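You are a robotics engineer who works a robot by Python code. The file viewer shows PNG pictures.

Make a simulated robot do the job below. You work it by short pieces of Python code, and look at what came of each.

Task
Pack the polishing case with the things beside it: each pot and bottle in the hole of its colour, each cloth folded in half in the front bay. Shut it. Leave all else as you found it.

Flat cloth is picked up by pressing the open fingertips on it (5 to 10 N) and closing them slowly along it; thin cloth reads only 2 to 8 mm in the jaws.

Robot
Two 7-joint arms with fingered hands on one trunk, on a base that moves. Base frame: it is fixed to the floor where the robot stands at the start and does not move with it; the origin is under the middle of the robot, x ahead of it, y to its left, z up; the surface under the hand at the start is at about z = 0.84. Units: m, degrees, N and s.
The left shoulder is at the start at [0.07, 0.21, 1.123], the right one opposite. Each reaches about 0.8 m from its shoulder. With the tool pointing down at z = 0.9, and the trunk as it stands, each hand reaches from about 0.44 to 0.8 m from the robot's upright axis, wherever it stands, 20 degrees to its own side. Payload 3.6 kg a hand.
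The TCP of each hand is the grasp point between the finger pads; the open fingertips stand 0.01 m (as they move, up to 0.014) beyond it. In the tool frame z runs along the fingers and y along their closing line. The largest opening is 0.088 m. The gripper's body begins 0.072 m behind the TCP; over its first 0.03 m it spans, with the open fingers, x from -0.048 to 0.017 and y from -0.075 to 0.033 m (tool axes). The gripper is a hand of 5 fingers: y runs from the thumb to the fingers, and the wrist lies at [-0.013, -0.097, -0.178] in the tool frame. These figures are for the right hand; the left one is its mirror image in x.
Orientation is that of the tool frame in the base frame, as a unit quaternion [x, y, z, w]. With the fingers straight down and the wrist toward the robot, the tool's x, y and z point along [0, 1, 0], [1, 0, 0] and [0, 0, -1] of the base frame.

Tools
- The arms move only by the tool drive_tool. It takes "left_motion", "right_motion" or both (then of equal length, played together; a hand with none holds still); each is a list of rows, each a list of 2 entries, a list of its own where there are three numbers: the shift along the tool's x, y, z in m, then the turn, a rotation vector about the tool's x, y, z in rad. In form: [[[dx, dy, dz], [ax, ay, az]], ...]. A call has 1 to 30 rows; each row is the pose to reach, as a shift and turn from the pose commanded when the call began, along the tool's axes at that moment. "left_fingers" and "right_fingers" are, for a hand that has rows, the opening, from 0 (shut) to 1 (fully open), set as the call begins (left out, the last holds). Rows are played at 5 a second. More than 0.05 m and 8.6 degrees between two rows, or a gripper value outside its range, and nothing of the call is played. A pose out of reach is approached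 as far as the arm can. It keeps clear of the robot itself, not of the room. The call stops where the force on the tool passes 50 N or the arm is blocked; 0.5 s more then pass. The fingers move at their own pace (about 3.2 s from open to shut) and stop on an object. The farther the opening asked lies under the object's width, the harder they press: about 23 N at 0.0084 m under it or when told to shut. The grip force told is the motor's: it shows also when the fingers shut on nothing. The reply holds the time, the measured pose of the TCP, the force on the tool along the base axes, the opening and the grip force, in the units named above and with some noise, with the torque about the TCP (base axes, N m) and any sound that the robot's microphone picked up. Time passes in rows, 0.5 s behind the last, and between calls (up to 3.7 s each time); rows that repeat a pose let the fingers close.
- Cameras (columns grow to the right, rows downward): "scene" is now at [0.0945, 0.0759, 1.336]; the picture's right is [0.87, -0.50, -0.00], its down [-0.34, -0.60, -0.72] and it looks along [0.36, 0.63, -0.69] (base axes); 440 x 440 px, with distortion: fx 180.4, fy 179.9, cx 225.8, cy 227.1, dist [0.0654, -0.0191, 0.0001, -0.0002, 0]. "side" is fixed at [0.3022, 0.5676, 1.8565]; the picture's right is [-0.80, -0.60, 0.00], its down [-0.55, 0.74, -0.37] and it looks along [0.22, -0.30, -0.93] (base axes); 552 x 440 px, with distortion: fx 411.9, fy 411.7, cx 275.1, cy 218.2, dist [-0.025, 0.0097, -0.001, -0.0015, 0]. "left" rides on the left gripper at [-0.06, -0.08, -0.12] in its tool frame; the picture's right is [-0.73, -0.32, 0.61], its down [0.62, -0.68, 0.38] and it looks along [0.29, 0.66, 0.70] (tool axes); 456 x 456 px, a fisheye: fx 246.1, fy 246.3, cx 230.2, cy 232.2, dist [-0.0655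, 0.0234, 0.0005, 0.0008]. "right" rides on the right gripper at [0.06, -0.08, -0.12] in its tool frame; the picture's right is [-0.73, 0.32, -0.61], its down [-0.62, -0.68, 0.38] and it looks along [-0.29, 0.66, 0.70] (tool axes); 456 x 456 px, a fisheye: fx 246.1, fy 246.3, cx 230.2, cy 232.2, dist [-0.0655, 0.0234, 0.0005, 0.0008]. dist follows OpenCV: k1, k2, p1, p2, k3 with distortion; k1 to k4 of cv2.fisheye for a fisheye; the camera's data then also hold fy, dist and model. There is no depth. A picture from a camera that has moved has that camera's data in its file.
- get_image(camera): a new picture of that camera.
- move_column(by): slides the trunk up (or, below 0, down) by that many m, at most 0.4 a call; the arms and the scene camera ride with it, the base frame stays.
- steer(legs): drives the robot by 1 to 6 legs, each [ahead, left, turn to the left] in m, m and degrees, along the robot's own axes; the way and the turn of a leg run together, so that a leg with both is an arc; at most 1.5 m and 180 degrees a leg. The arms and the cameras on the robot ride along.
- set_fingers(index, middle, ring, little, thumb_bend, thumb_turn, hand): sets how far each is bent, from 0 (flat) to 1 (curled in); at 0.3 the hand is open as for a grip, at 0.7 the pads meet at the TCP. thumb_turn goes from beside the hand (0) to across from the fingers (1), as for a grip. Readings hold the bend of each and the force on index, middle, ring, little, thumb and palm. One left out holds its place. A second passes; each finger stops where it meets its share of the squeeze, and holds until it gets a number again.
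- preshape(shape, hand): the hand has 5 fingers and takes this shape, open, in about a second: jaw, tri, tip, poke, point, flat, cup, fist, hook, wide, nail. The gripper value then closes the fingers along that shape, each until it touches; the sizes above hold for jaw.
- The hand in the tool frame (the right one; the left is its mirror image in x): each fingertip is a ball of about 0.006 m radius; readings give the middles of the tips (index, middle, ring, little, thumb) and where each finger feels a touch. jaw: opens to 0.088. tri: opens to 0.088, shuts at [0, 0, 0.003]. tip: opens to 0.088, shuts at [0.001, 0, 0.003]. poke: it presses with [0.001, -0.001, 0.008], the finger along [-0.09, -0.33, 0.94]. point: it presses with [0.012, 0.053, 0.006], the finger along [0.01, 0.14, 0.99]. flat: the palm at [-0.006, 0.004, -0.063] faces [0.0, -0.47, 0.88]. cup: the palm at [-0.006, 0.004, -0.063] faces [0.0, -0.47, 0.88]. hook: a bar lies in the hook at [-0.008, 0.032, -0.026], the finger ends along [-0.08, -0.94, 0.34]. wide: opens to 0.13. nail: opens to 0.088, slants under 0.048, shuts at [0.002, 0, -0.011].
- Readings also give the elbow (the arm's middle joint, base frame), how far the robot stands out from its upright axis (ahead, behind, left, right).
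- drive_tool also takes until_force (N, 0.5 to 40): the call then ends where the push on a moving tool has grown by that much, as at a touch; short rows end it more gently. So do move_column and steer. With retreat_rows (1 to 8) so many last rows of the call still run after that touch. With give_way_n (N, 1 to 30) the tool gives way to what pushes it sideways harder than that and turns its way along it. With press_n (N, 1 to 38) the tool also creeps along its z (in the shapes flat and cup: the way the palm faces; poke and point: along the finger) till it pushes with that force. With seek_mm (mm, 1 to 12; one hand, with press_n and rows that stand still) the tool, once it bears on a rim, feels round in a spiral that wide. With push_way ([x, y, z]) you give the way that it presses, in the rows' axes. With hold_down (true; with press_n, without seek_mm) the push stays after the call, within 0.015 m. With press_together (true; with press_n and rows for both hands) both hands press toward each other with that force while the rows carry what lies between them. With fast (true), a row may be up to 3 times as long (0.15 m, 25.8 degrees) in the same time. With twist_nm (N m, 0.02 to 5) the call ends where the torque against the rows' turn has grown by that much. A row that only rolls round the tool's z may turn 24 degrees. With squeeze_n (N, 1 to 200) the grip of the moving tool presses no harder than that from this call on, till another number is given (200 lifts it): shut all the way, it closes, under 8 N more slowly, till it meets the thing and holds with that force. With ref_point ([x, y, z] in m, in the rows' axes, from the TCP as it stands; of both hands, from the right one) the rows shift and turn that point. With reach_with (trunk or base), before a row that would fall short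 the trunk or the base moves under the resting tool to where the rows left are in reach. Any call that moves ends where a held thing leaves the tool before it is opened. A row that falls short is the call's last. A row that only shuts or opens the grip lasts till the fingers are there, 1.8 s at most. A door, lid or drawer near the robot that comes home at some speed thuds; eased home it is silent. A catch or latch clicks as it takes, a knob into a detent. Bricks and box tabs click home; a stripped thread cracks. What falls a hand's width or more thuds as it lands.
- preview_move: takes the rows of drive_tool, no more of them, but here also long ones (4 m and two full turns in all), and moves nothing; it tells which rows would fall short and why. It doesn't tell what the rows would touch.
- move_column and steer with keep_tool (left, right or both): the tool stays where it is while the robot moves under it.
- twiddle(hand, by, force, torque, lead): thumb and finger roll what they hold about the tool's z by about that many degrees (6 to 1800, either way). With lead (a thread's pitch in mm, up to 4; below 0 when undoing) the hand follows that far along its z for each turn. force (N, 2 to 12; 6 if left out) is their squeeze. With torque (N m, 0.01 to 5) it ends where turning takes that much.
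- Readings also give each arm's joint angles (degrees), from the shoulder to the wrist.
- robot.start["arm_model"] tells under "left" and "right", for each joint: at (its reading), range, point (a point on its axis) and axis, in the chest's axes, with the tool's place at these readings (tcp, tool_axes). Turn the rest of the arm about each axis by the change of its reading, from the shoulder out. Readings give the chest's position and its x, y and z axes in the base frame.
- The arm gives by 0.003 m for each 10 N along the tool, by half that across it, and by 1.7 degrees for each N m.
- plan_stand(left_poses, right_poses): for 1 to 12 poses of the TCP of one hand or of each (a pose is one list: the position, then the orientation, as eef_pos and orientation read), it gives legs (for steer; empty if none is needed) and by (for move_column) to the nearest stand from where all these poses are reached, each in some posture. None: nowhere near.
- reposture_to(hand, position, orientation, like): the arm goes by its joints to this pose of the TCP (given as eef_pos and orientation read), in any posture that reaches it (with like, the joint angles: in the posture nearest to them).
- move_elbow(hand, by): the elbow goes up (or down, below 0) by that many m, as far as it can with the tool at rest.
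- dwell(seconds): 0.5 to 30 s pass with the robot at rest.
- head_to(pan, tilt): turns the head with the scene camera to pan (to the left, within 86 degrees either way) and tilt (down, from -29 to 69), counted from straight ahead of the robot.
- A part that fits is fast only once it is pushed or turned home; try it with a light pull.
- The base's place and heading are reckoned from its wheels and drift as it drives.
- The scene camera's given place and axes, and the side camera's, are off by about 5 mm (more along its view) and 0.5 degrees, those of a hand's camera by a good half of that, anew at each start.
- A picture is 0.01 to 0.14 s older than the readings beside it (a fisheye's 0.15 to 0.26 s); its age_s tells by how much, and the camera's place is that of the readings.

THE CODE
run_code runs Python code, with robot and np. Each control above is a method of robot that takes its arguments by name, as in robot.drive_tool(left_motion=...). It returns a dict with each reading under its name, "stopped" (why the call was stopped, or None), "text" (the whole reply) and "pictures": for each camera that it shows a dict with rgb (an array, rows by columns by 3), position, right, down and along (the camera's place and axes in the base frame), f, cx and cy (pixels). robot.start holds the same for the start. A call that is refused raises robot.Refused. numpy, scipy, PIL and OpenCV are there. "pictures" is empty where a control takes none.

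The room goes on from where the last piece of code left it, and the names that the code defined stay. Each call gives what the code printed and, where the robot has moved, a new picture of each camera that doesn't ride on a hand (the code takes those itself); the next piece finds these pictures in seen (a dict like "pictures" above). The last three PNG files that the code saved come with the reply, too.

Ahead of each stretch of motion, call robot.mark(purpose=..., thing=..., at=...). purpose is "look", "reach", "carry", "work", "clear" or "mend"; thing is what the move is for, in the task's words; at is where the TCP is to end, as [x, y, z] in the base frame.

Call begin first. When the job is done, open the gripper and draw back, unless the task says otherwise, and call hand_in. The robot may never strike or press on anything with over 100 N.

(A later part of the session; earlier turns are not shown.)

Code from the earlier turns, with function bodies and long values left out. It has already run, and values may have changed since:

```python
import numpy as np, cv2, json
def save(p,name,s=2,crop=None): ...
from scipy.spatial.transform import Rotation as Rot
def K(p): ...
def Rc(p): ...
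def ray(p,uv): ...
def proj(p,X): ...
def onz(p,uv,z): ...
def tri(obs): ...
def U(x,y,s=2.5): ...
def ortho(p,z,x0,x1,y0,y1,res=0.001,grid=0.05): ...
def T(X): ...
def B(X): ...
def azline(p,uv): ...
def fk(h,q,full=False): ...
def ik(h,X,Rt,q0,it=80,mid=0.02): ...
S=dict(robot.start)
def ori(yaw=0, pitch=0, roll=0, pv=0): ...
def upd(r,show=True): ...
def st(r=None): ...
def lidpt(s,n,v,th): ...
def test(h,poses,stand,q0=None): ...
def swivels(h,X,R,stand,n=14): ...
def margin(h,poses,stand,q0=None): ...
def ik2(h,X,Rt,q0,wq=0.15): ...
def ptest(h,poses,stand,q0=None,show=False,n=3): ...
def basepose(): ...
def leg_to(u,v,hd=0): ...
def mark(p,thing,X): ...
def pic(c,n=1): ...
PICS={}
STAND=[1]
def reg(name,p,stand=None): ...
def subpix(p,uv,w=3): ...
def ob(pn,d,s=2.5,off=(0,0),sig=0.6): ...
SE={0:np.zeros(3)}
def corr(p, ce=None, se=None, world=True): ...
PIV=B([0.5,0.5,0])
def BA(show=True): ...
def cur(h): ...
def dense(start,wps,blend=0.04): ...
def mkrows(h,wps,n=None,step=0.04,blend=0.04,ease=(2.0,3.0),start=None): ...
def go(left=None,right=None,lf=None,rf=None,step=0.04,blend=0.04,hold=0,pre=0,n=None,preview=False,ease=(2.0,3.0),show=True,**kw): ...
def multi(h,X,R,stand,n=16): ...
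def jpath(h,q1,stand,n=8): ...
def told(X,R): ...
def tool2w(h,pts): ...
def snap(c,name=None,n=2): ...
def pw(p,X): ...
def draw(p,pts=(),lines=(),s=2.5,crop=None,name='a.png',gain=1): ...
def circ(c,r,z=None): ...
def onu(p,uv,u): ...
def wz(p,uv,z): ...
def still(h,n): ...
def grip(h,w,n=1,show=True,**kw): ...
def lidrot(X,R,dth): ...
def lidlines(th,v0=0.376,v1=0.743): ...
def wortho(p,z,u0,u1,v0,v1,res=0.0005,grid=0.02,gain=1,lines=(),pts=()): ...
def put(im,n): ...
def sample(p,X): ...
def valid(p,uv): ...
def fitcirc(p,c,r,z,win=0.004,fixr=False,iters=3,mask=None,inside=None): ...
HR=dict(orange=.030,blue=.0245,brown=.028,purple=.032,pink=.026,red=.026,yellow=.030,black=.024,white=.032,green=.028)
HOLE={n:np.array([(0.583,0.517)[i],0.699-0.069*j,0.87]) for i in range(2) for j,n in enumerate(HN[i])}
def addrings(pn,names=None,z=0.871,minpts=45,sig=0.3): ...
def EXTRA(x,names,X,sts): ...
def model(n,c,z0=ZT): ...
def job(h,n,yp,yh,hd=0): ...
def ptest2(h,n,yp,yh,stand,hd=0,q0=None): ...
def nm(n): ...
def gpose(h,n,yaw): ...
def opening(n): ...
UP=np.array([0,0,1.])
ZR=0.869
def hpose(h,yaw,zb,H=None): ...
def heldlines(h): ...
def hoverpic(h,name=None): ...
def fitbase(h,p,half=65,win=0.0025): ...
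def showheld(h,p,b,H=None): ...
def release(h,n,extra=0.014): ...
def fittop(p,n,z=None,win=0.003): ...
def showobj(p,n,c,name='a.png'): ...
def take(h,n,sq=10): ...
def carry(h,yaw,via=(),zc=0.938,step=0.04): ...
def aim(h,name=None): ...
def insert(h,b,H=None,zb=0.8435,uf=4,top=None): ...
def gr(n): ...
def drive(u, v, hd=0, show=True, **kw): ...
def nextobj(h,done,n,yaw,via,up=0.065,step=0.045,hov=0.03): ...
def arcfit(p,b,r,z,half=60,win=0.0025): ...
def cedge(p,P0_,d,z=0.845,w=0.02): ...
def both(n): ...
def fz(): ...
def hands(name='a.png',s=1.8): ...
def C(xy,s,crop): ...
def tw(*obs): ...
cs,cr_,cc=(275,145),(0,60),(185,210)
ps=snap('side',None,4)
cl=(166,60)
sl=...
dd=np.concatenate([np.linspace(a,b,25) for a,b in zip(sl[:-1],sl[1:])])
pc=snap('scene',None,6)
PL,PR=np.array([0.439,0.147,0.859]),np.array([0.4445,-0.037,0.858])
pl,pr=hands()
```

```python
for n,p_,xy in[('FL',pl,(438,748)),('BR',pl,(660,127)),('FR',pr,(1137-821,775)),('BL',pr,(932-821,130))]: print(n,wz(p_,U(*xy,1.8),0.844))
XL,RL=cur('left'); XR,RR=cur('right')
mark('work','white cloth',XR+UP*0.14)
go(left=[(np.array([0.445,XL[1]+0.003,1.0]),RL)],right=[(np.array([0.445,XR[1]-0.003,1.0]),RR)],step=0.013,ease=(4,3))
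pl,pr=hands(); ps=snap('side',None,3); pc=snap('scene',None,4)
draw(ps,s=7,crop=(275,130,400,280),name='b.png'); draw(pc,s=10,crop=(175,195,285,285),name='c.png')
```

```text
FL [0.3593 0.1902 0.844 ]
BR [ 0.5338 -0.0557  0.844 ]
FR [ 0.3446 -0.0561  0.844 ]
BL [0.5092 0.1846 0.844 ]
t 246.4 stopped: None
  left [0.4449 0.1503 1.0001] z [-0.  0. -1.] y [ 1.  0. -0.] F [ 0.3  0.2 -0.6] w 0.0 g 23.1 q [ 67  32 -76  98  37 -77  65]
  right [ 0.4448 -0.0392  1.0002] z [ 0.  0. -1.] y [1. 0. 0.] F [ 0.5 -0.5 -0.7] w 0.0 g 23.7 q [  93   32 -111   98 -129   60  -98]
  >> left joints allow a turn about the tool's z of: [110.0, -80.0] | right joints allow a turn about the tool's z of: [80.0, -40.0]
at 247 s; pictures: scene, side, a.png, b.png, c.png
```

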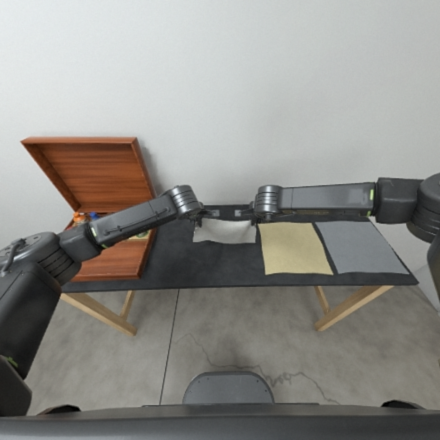

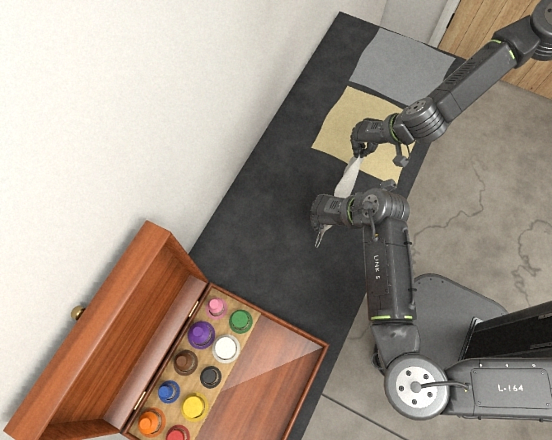

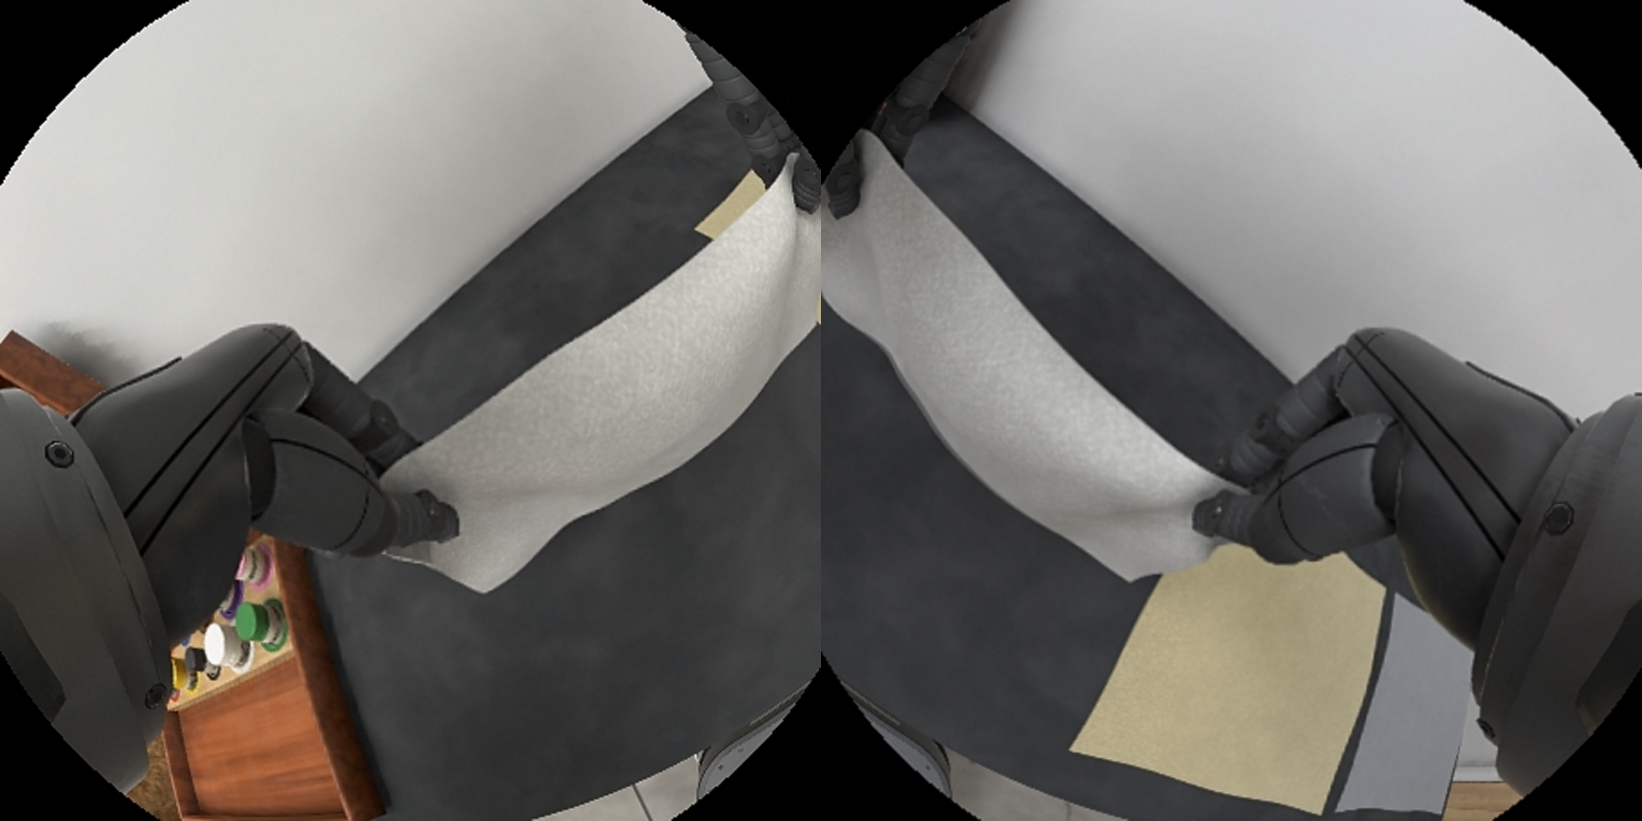

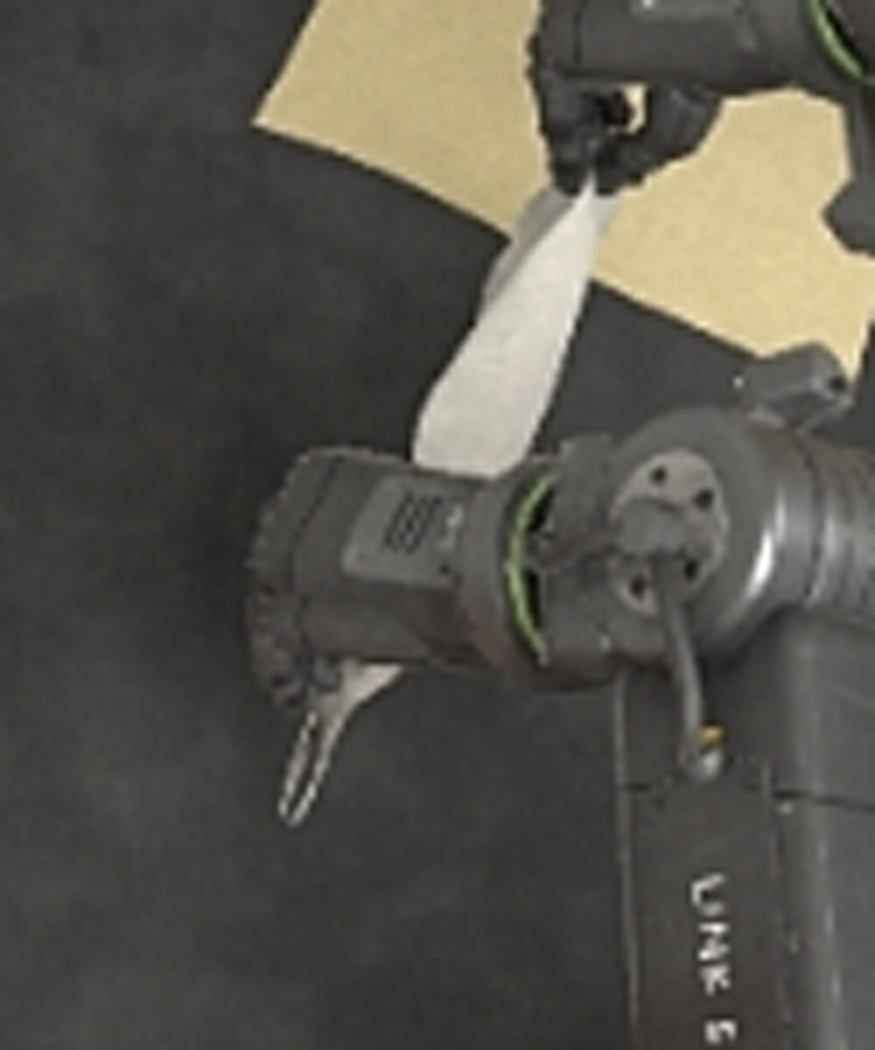

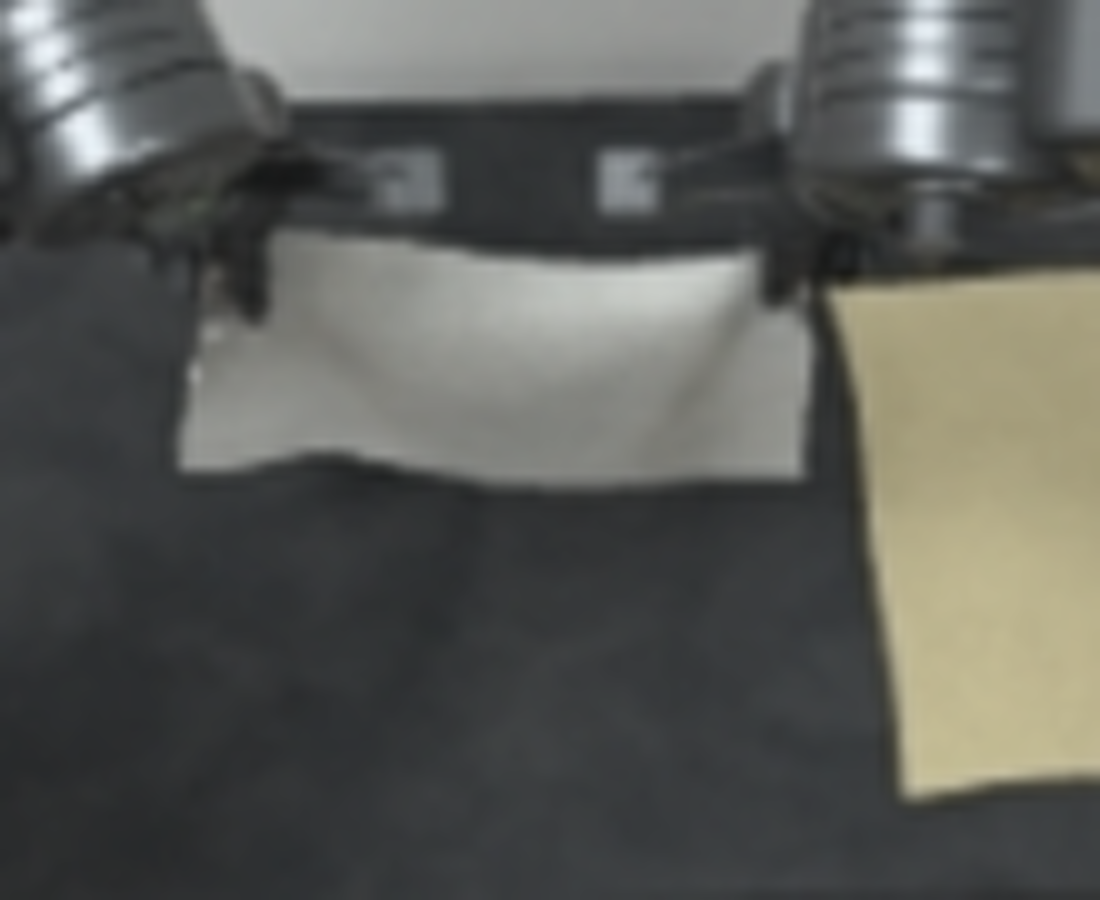

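```python
print(tw((pl,U(485,593,1.8)),(pc,C((180,470),10,(175,195)))),tw((pr,U(1128-821,582,1.8)),(pc,C((805,478),10,(175,195)))))
def pair(W,vc,hs):
    return dict(left=[([u,vc+hs,z],ori(0,p)) for u,z,p in W],right=[([u,vc-hs,z],ori(0,p)) for u,z,p in W])
XL,RL=cur('left'); XR,RR=cur('right'); vc=(XL[1]+XR[1])/2; hs=(XL[1]-XR[1])/2; print(vc,hs)
go(**pair([(0.33,1.0,6),(0.335,0.955,4),(0.385,0.905,0),(0.435,0.872,-8)],vc,hs),preview=True,step=0.02)
draw(pr,s=6,crop=(0,150,250,340),name='a.png',gain=1.2)
```

```text
(array([0.439 , 0.1904, 0.898 ]), [0.0006, 0.0006]) (array([ 0.4344, -0.0593,  0.8924]), [0.0008, 0.0008])
0.055540086095601696 0.09478892709053367
17 rows: every row is in reach
left fingertips at the last pose, as now bent (base frame): [[0.415, 0.212, 0.867], [0.411, 0.228, 0.867], [0.408, 0.24, 0.872], [0.408, 0.254, 0.881], [0.404, 0.216, 0.869]]
right fingertips at the last pose, as now bent (base frame): [[0.443, 0.036, 0.867], [0.441, 0.02, 0.868], [0.443, 0.007, 0.872], [0.448, -0.006, 0.882], [0.435, 0.03, 0.87]]
at 247 s; pictures: scene, side, a.png
```

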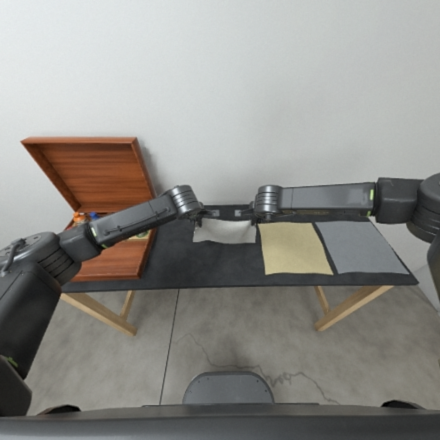

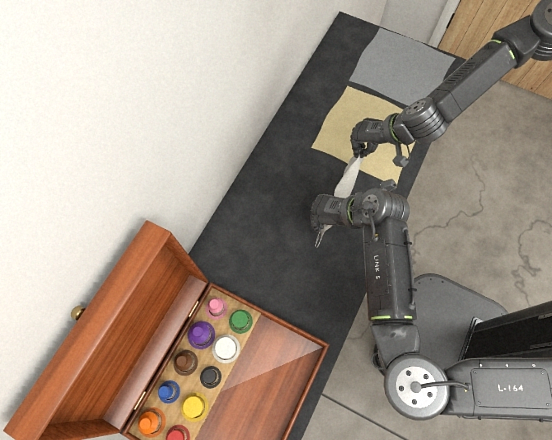

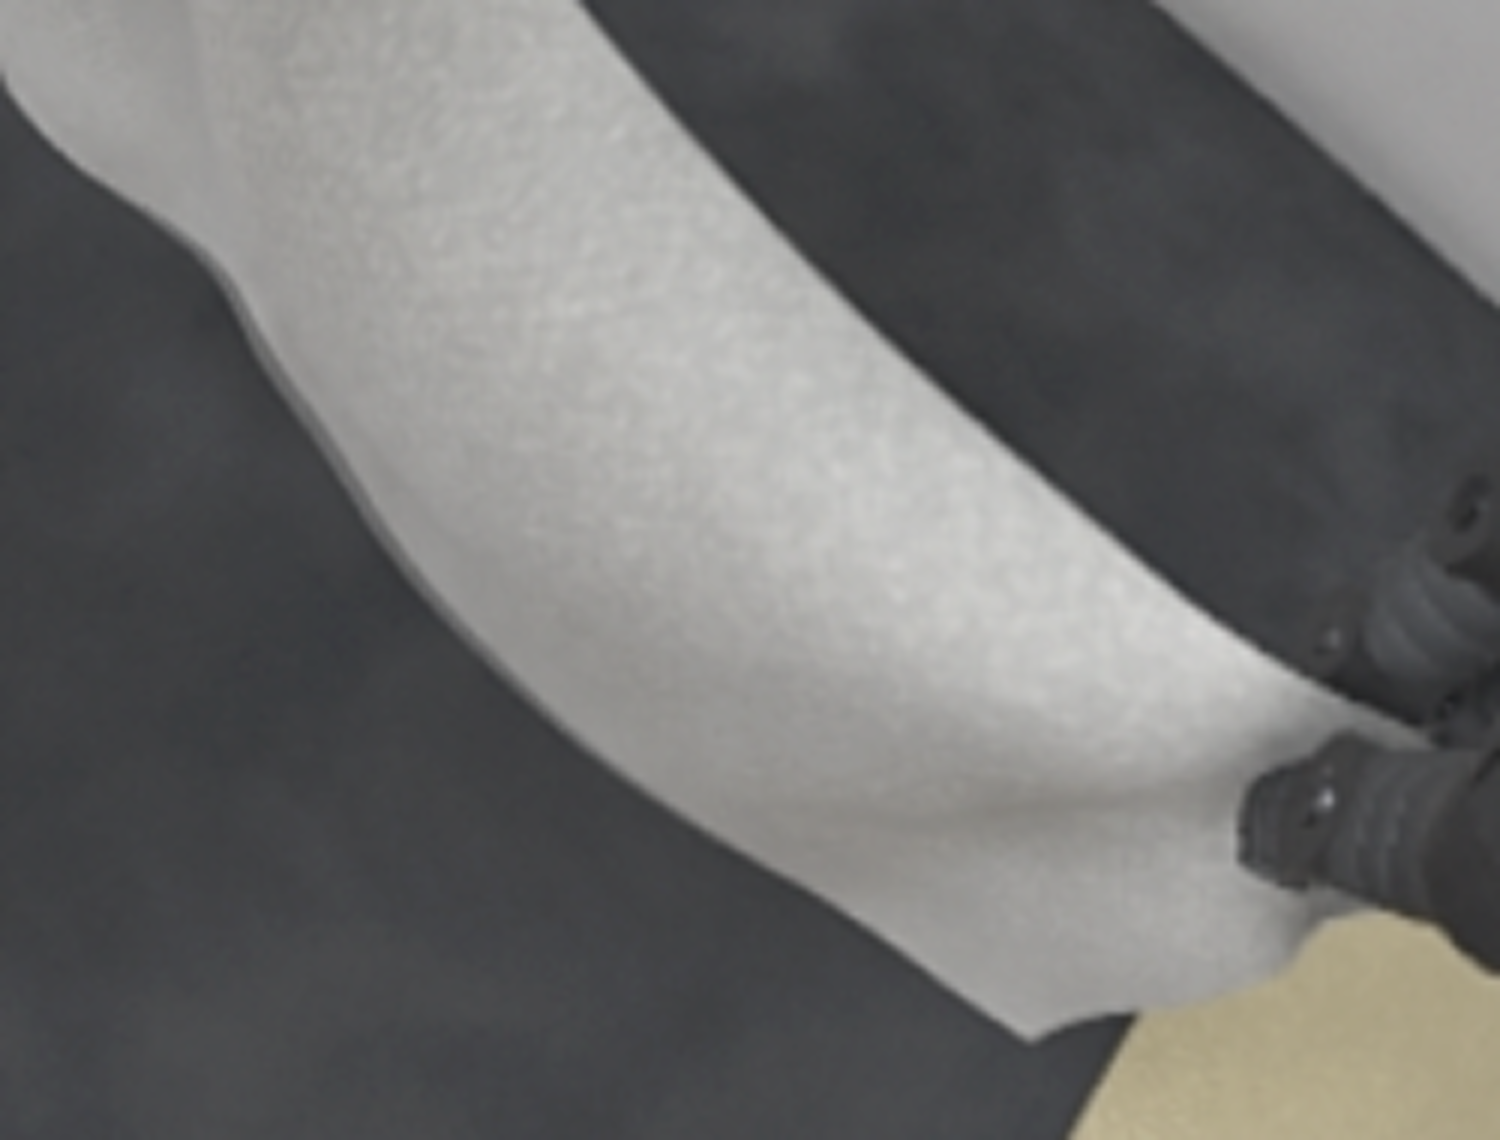

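```python
mark('carry','white cloth',[0.438,0.55-hs,0.872])
go(**pair([(0.36,1.022,7)],vc,hs),step=0.02,show=False)
print(S['stopped'],S['left_finger_force'],S['right_finger_force'],S['left_joint angles'],S['right_joint angles'])
def truebase():
    x,y,hd=S['robot x, y, heading']; se=SE[STAND[0]]; Rz=Rot.from_rotvec([0,0,se[2]]).as_matrix()
    t=T(Rz@(np.array([x,y,0])-PIV)+PIV+[se[0],se[1],0]); return np.array([t[0],t[1],hd-9+np.degrees(se[2])])
tb=truebase(); print(tb)
if S['stopped'] is None:
    drive(-0.14,tb[1]+0.55-vc,0)
    pl=snap('left','left21',3); pr=snap('right','right21',3); pc=snap('scene','scene21',3)
    def caselines(): return [np.array([[u,v,0.882] for u,v in np.concatenate([np.linspace(a,b,12) for a,b in[((0.6235,0.377),(0.311,0.375)),((0.311,0.375),(0.309,0.743)),((0.309,0.743),(0.6235,0.745))]])])]+[circ(HOLE[n],HR[n],ZR) for n in HOLE]
    put(np.hstack([draw(pl,[],caselines(),s=1.8,name=None),draw(pr,[],caselines(),s=1.8,name=None)]),'a.png')
    draw(pc,[],caselines(),s=6,crop=(140,170,310,310),name='b.png')
```

```text
None 22.7 23.0 [81.9, 40.9, -98.0, 123.3, 32.5, -80.2, 91.3] [98.3, 37.3, -116.1, 123.0, -142.9, 71.7, -78.3]
[-0.1356  0.0587 -0.1306]
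t 252.2 stopped: None
  left [0.3581 0.6459 1.0218] z [ 0.13 -0.   -0.99] y [ 0.99 -0.    0.13] F [0.  0.2 0.2] w 0.0 g 23.0 q [ 82  41 -98 123  33 -80  91]
  right [0.3575 0.4563 1.0218] z [ 0.12 -0.   -0.99] y [ 0.99 -0.    0.12] F [ 0.4 -0.4  0.4] w 0.0 g 22.5 q [  98   37 -116  123 -143   72  -78]
[-0.1379  0.5625 -0.5   ]
at 253 s; pictures: scene, side, a.png, b.png
```

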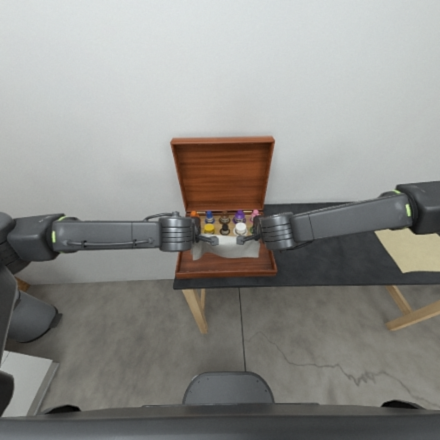

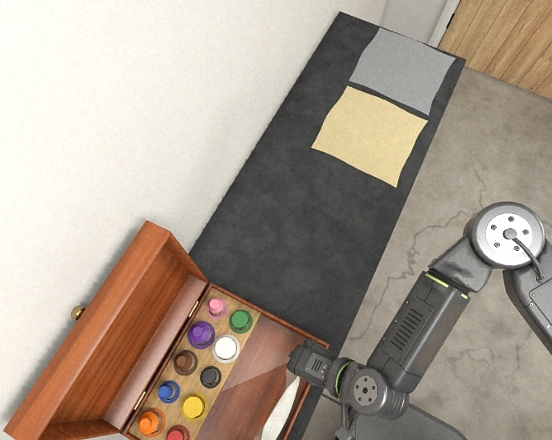

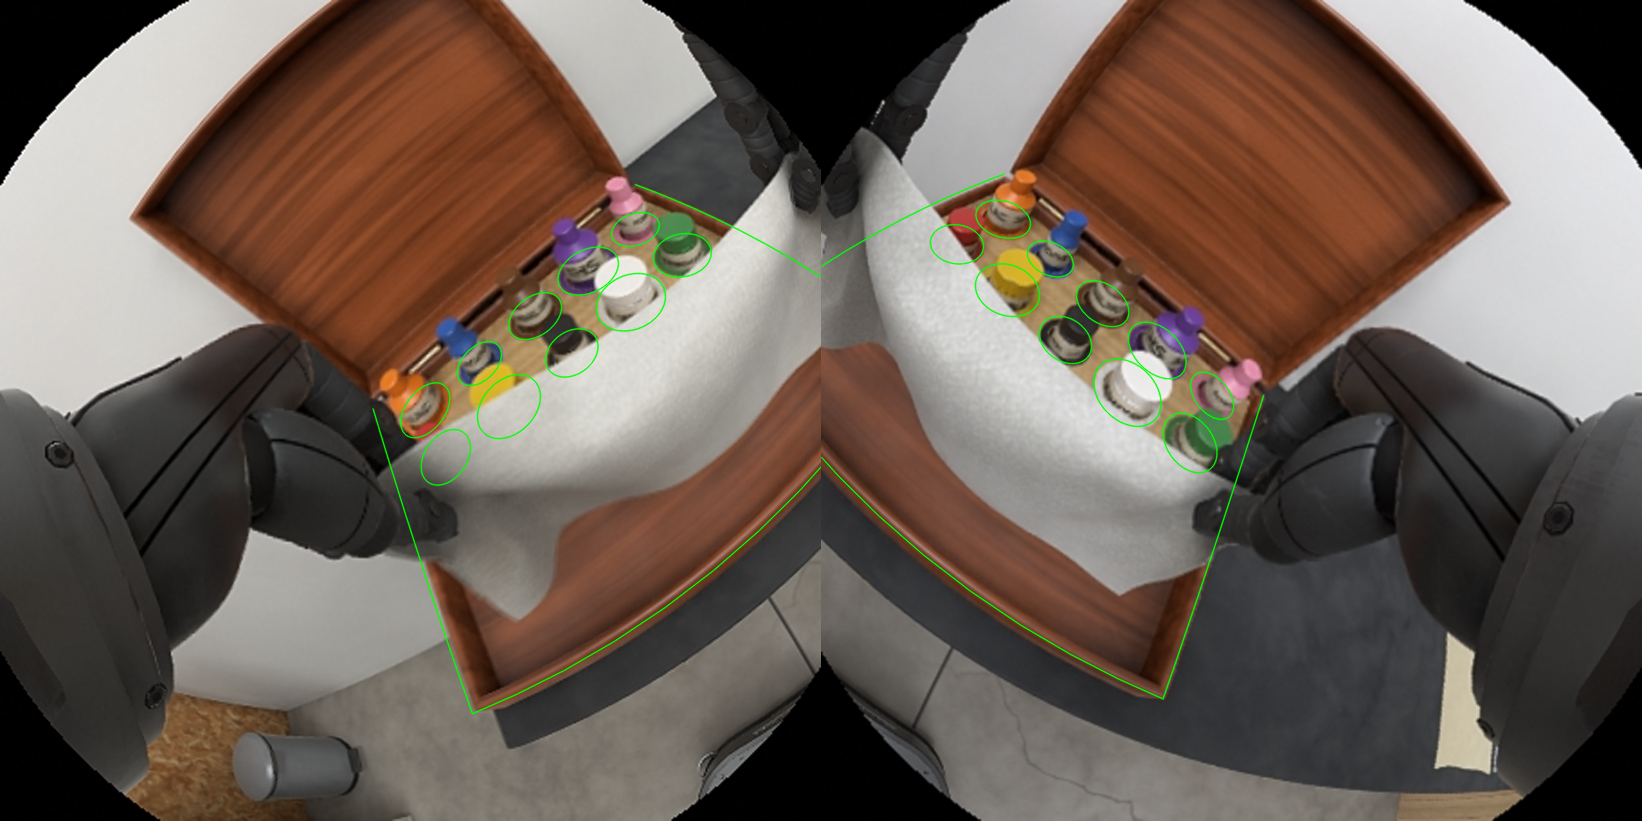

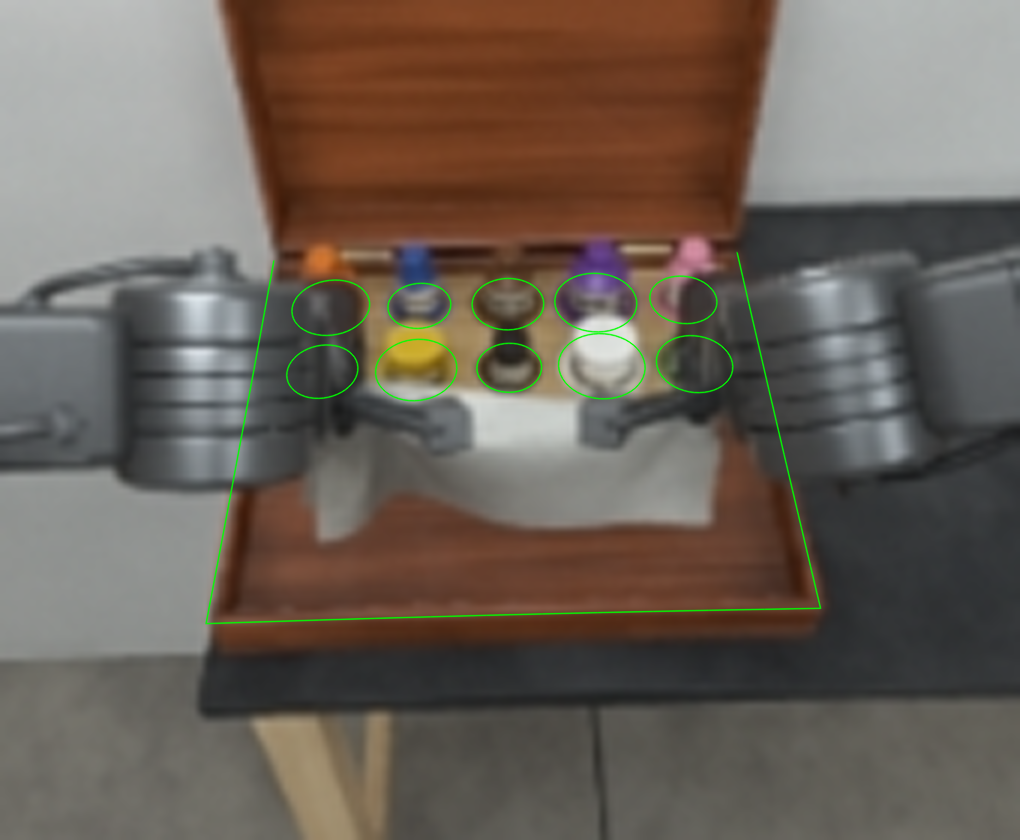

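```python
def caseloc(pl,pr):
    # shift of the base's reckoned place, from the coloured rings' front arcs
    ds=[]
    for p in(pl,pr):
        cam=T(corr(p)['position'])
        for n in HOLE:
            a0=np.arctan2(*(cam-HOLE[n])[[1,0]]); f=fitcirc(p,HOLE[n],HR[n],ZR,win=0.005,fixr=True,mask=lambda t: abs((t-a0+np.pi)%(2*np.pi)-np.pi)<np.radians(95))
            if f and f[2]>=24: ds.append(f[0]-HOLE[n][:2])
    d=np.median(ds,0); print('rings',len(ds),(d*1000).round(1),(np.std(ds,0)*1000).round(1)); return d
pl=snap('left',None,1); pr=snap('right',None,1); pc=snap('scene',None,2)
d=caseloc(pl,pr)
put(np.hstack([draw(pl,s=1.8,name=None),draw(pr,s=1.8,name=None)]),'a.png'); draw(pc,s=10,crop=(170,200,285,290),name='b.png')
```

```text
rings 1 [-0.6 -1.5] [0. 0.]
at 253 s; pictures: a.png, b.png
```

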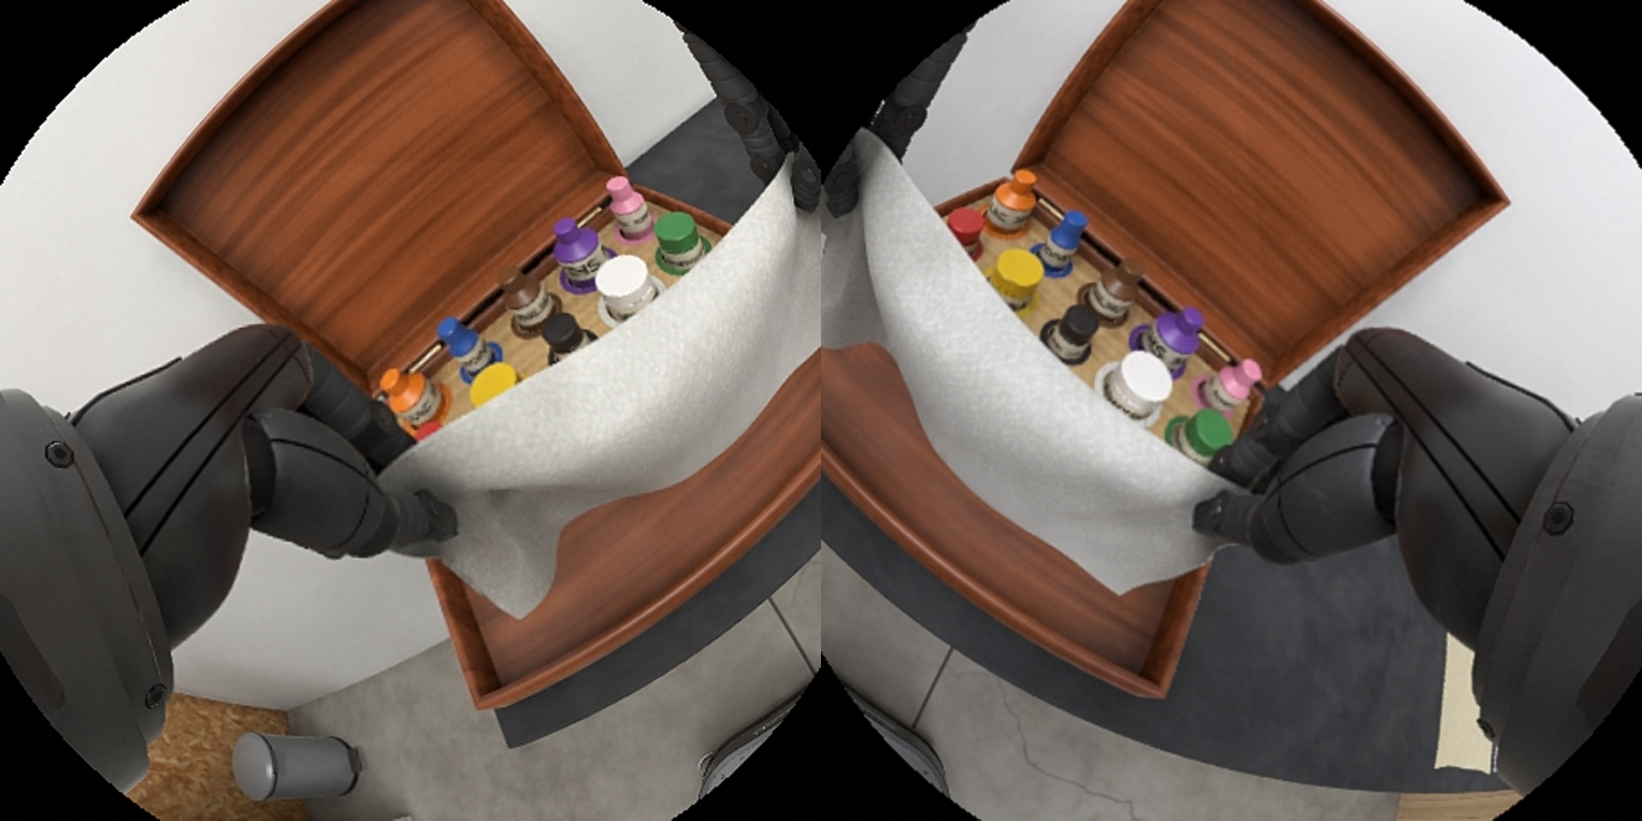

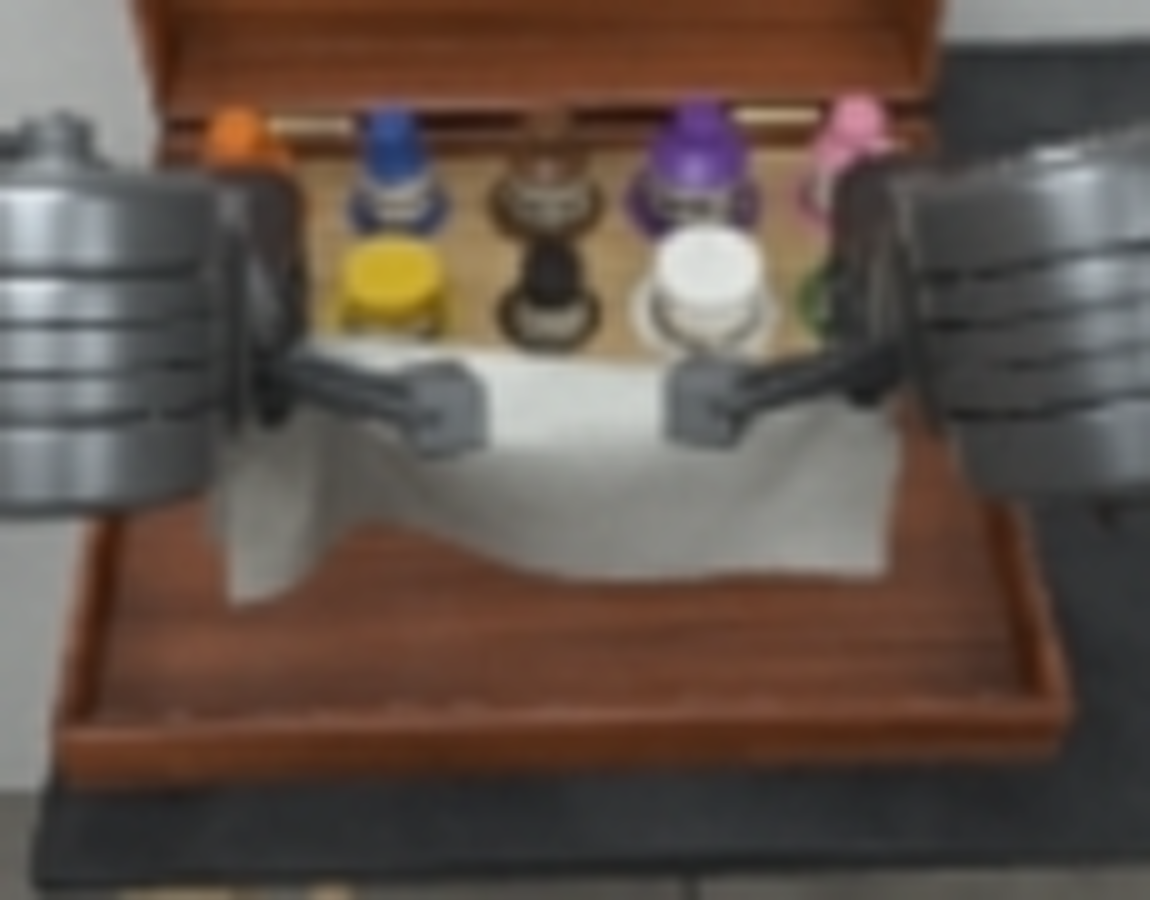

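```python
o=(170,200)
print('L',tw((pl,U(520,618,1.8)),(pc,C((232,603),10,o))),'R',tw((pr,U(1120-821,595,1.8)),(pc,C((886,576),10,o))),'bulge',tw((pl,U(572,522,1.8)),(pr,U(885-821,345,1.8)),(pc,C((375,520),10,o))))
print('kFL',wz(pl,U(481,709,1.8),0.882),'kFR',wz(pr,U(1166-821,698,1.8),0.882))
print('kFR side',wz(PICS['side4'],(329,344.8),0.882), 'left20',wz(PICS['left20'],U(964,693),0.882),wz(PICS['left20'],U(402,953),0.882))
```

```text
L (array([0.3417, 0.6744, 0.9171]), [0.0001, 0.0001]) R (array([0.3512, 0.4382, 0.9109]), [0.0004, 0.0004]) bulge (array([0.3669, 0.6234, 0.9313]), [0.0008, 0.0013, 0.0005])
kFL [0.3094 0.7358 0.882 ] kFR [0.3122 0.3728 0.882 ]
kFR side [0.3129 0.3771 0.882 ] left20 [0.3095 0.3769 0.882 ] [0.3136 0.7378 0.882 ]
at 253 s; pictures: none, as the robot has not moved
```

```python
XL,RL=cur('left'); XR,RR=cur('right'); vc=(XL[1]+XR[1])/2; hs=(XL[1]-XR[1])/2
LAY=[(0.343,0.985,7),(0.343,0.952,5),(0.376,0.929,2),(0.411,0.898,-3),(0.440,0.874,-8)]
mark('carry','white cloth',[0.44,vc-hs,0.874])
go(**pair(LAY,vc,hs+0.001),step=0.012,blend=0.015)
pl,pr=hands(); ps=snap('side',None,3); pc=snap('scene',None,3)
draw(ps,s=7,crop=(200,310,345,440),name='b.png'); draw(pc,s=10,crop=(170,200,285,290),name='c.png')
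```

```text
t 257.4 stopped: None
  left [0.4402 0.6488 0.8736] z [-0.14  0.   -0.99] y [ 0.99 -0.   -0.14] F [-0.2  0.6 -0.6] w 0.0 g 23.3 q [  78   25 -111   81   50  -52   78]
  right [0.4401 0.4572 0.8744] z [-0.14 -0.   -0.99] y [ 0.99  0.   -0.14] F [ 0.2 -0.5  0.3] w 0.0 g 22.4 q [  83   23 -120   80 -126   47  -99]
  >> left joints allow a turn about the tool's z of: [30.0, -80.0] | right joints allow a turn about the tool's z of: [80.0, -30.0]
at 258 s; pictures: scene, side, a.png, b.png, c.png
```

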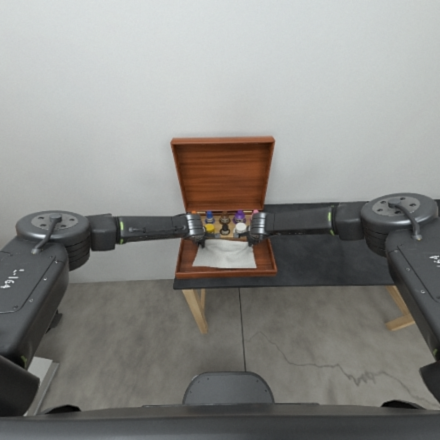

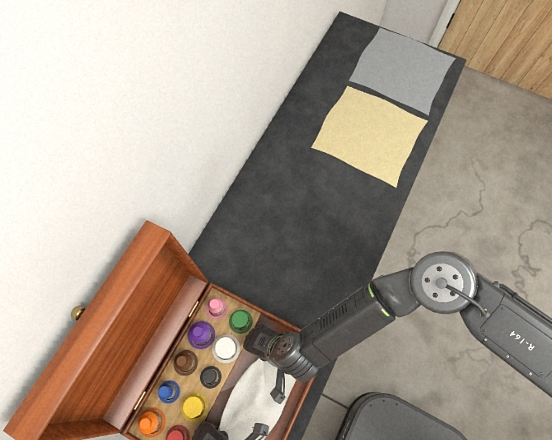

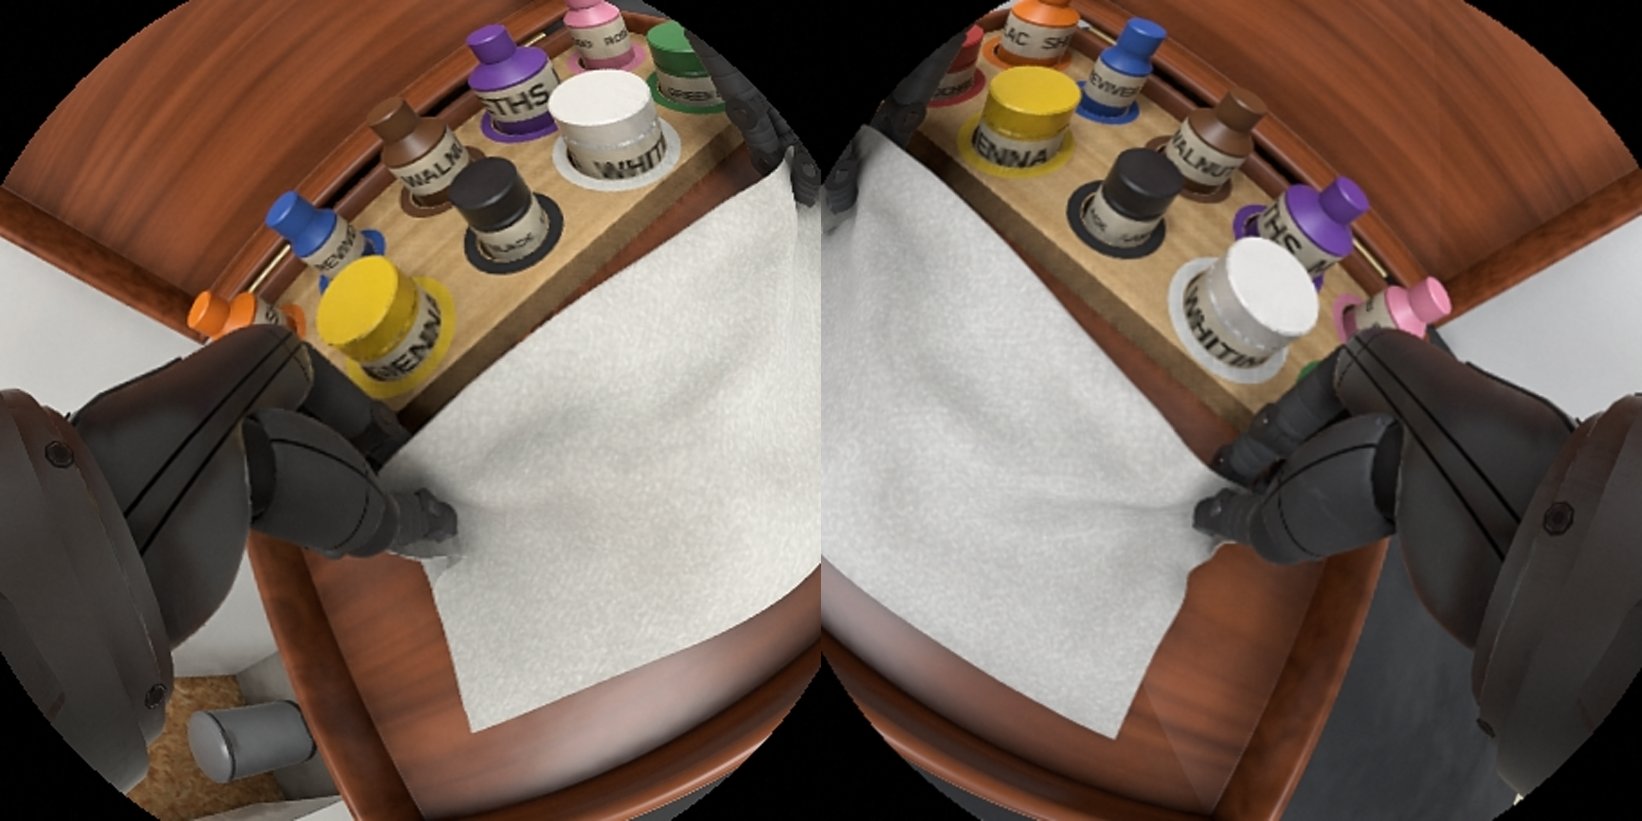

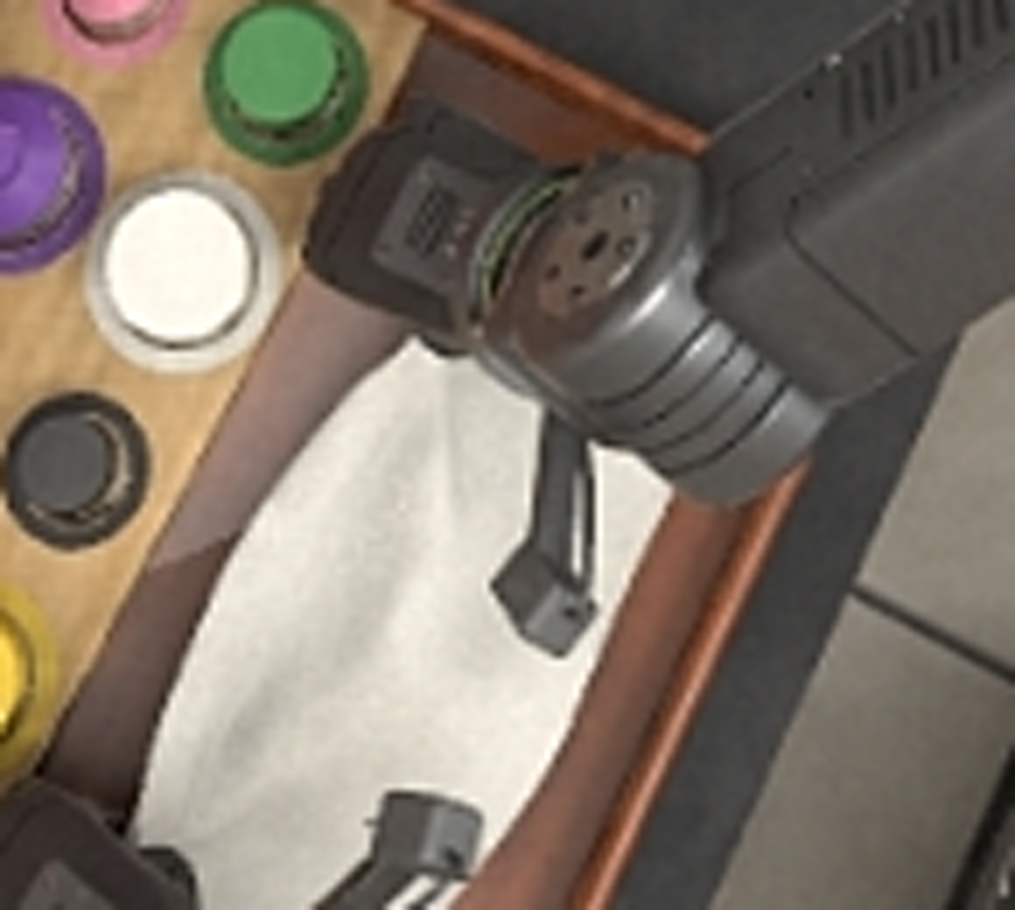

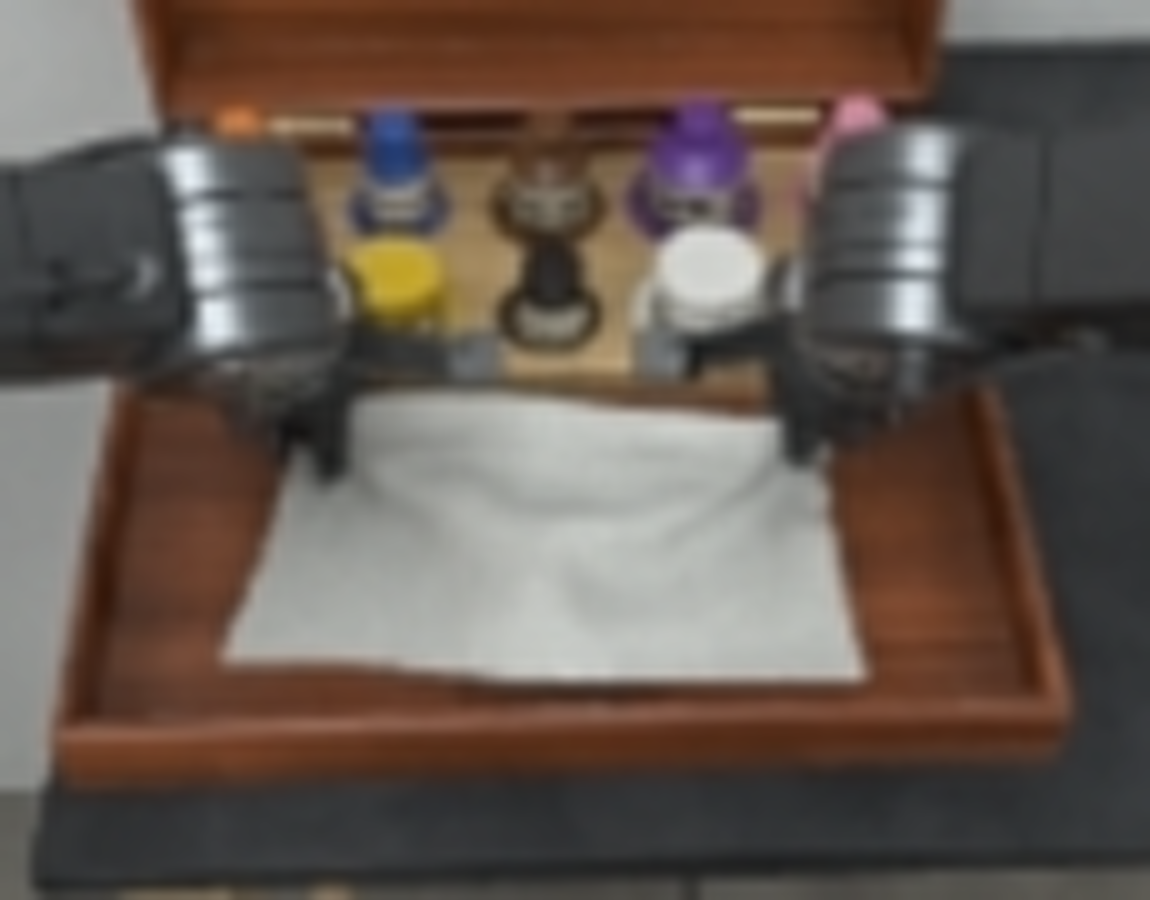

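```python
mark('clear','white cloth',[0.43,vc-hs,0.97])
upd(robot.drive_tool(**both(1),left_fingers=0.45,right_fingers=0.45),False)
pl,pr=hands('b.png')
go(**pair([(0.452,0.893,-8),(0.45,0.93,-3),(0.435,0.965,0)],vc,hs+0.001),step=0.02,blend=0.015)
pl,pr=hands(); pc=snap('scene',None,3); draw(pc,s=10,crop=(170,200,285,290),name='c.png')
```

```text
t 261.0 stopped: None
  left [0.4354 0.6474 0.9653] z [ 0.  0. -1.] y [1.   0.01 0.  ] F [0.  0.3 0. ] w 0.039 g 0.1 q [  87   32 -109   98   45  -62   85]
  right [0.4357 0.4554 0.9647] z [ 0. -0. -1.] y [ 1. -0.  0.] F [ 0.9 -0.3 -0.2] w 0.0405 g 0.1 q [  94   29 -119   98 -133   55  -90]
  >> left joints allow a turn about the tool's z of: [40.0, -90.0] | right joints allow a turn about the tool's z of: [90.0, -40.0]
at 261 s; pictures: scene, side, b.png, a.png, c.png
```

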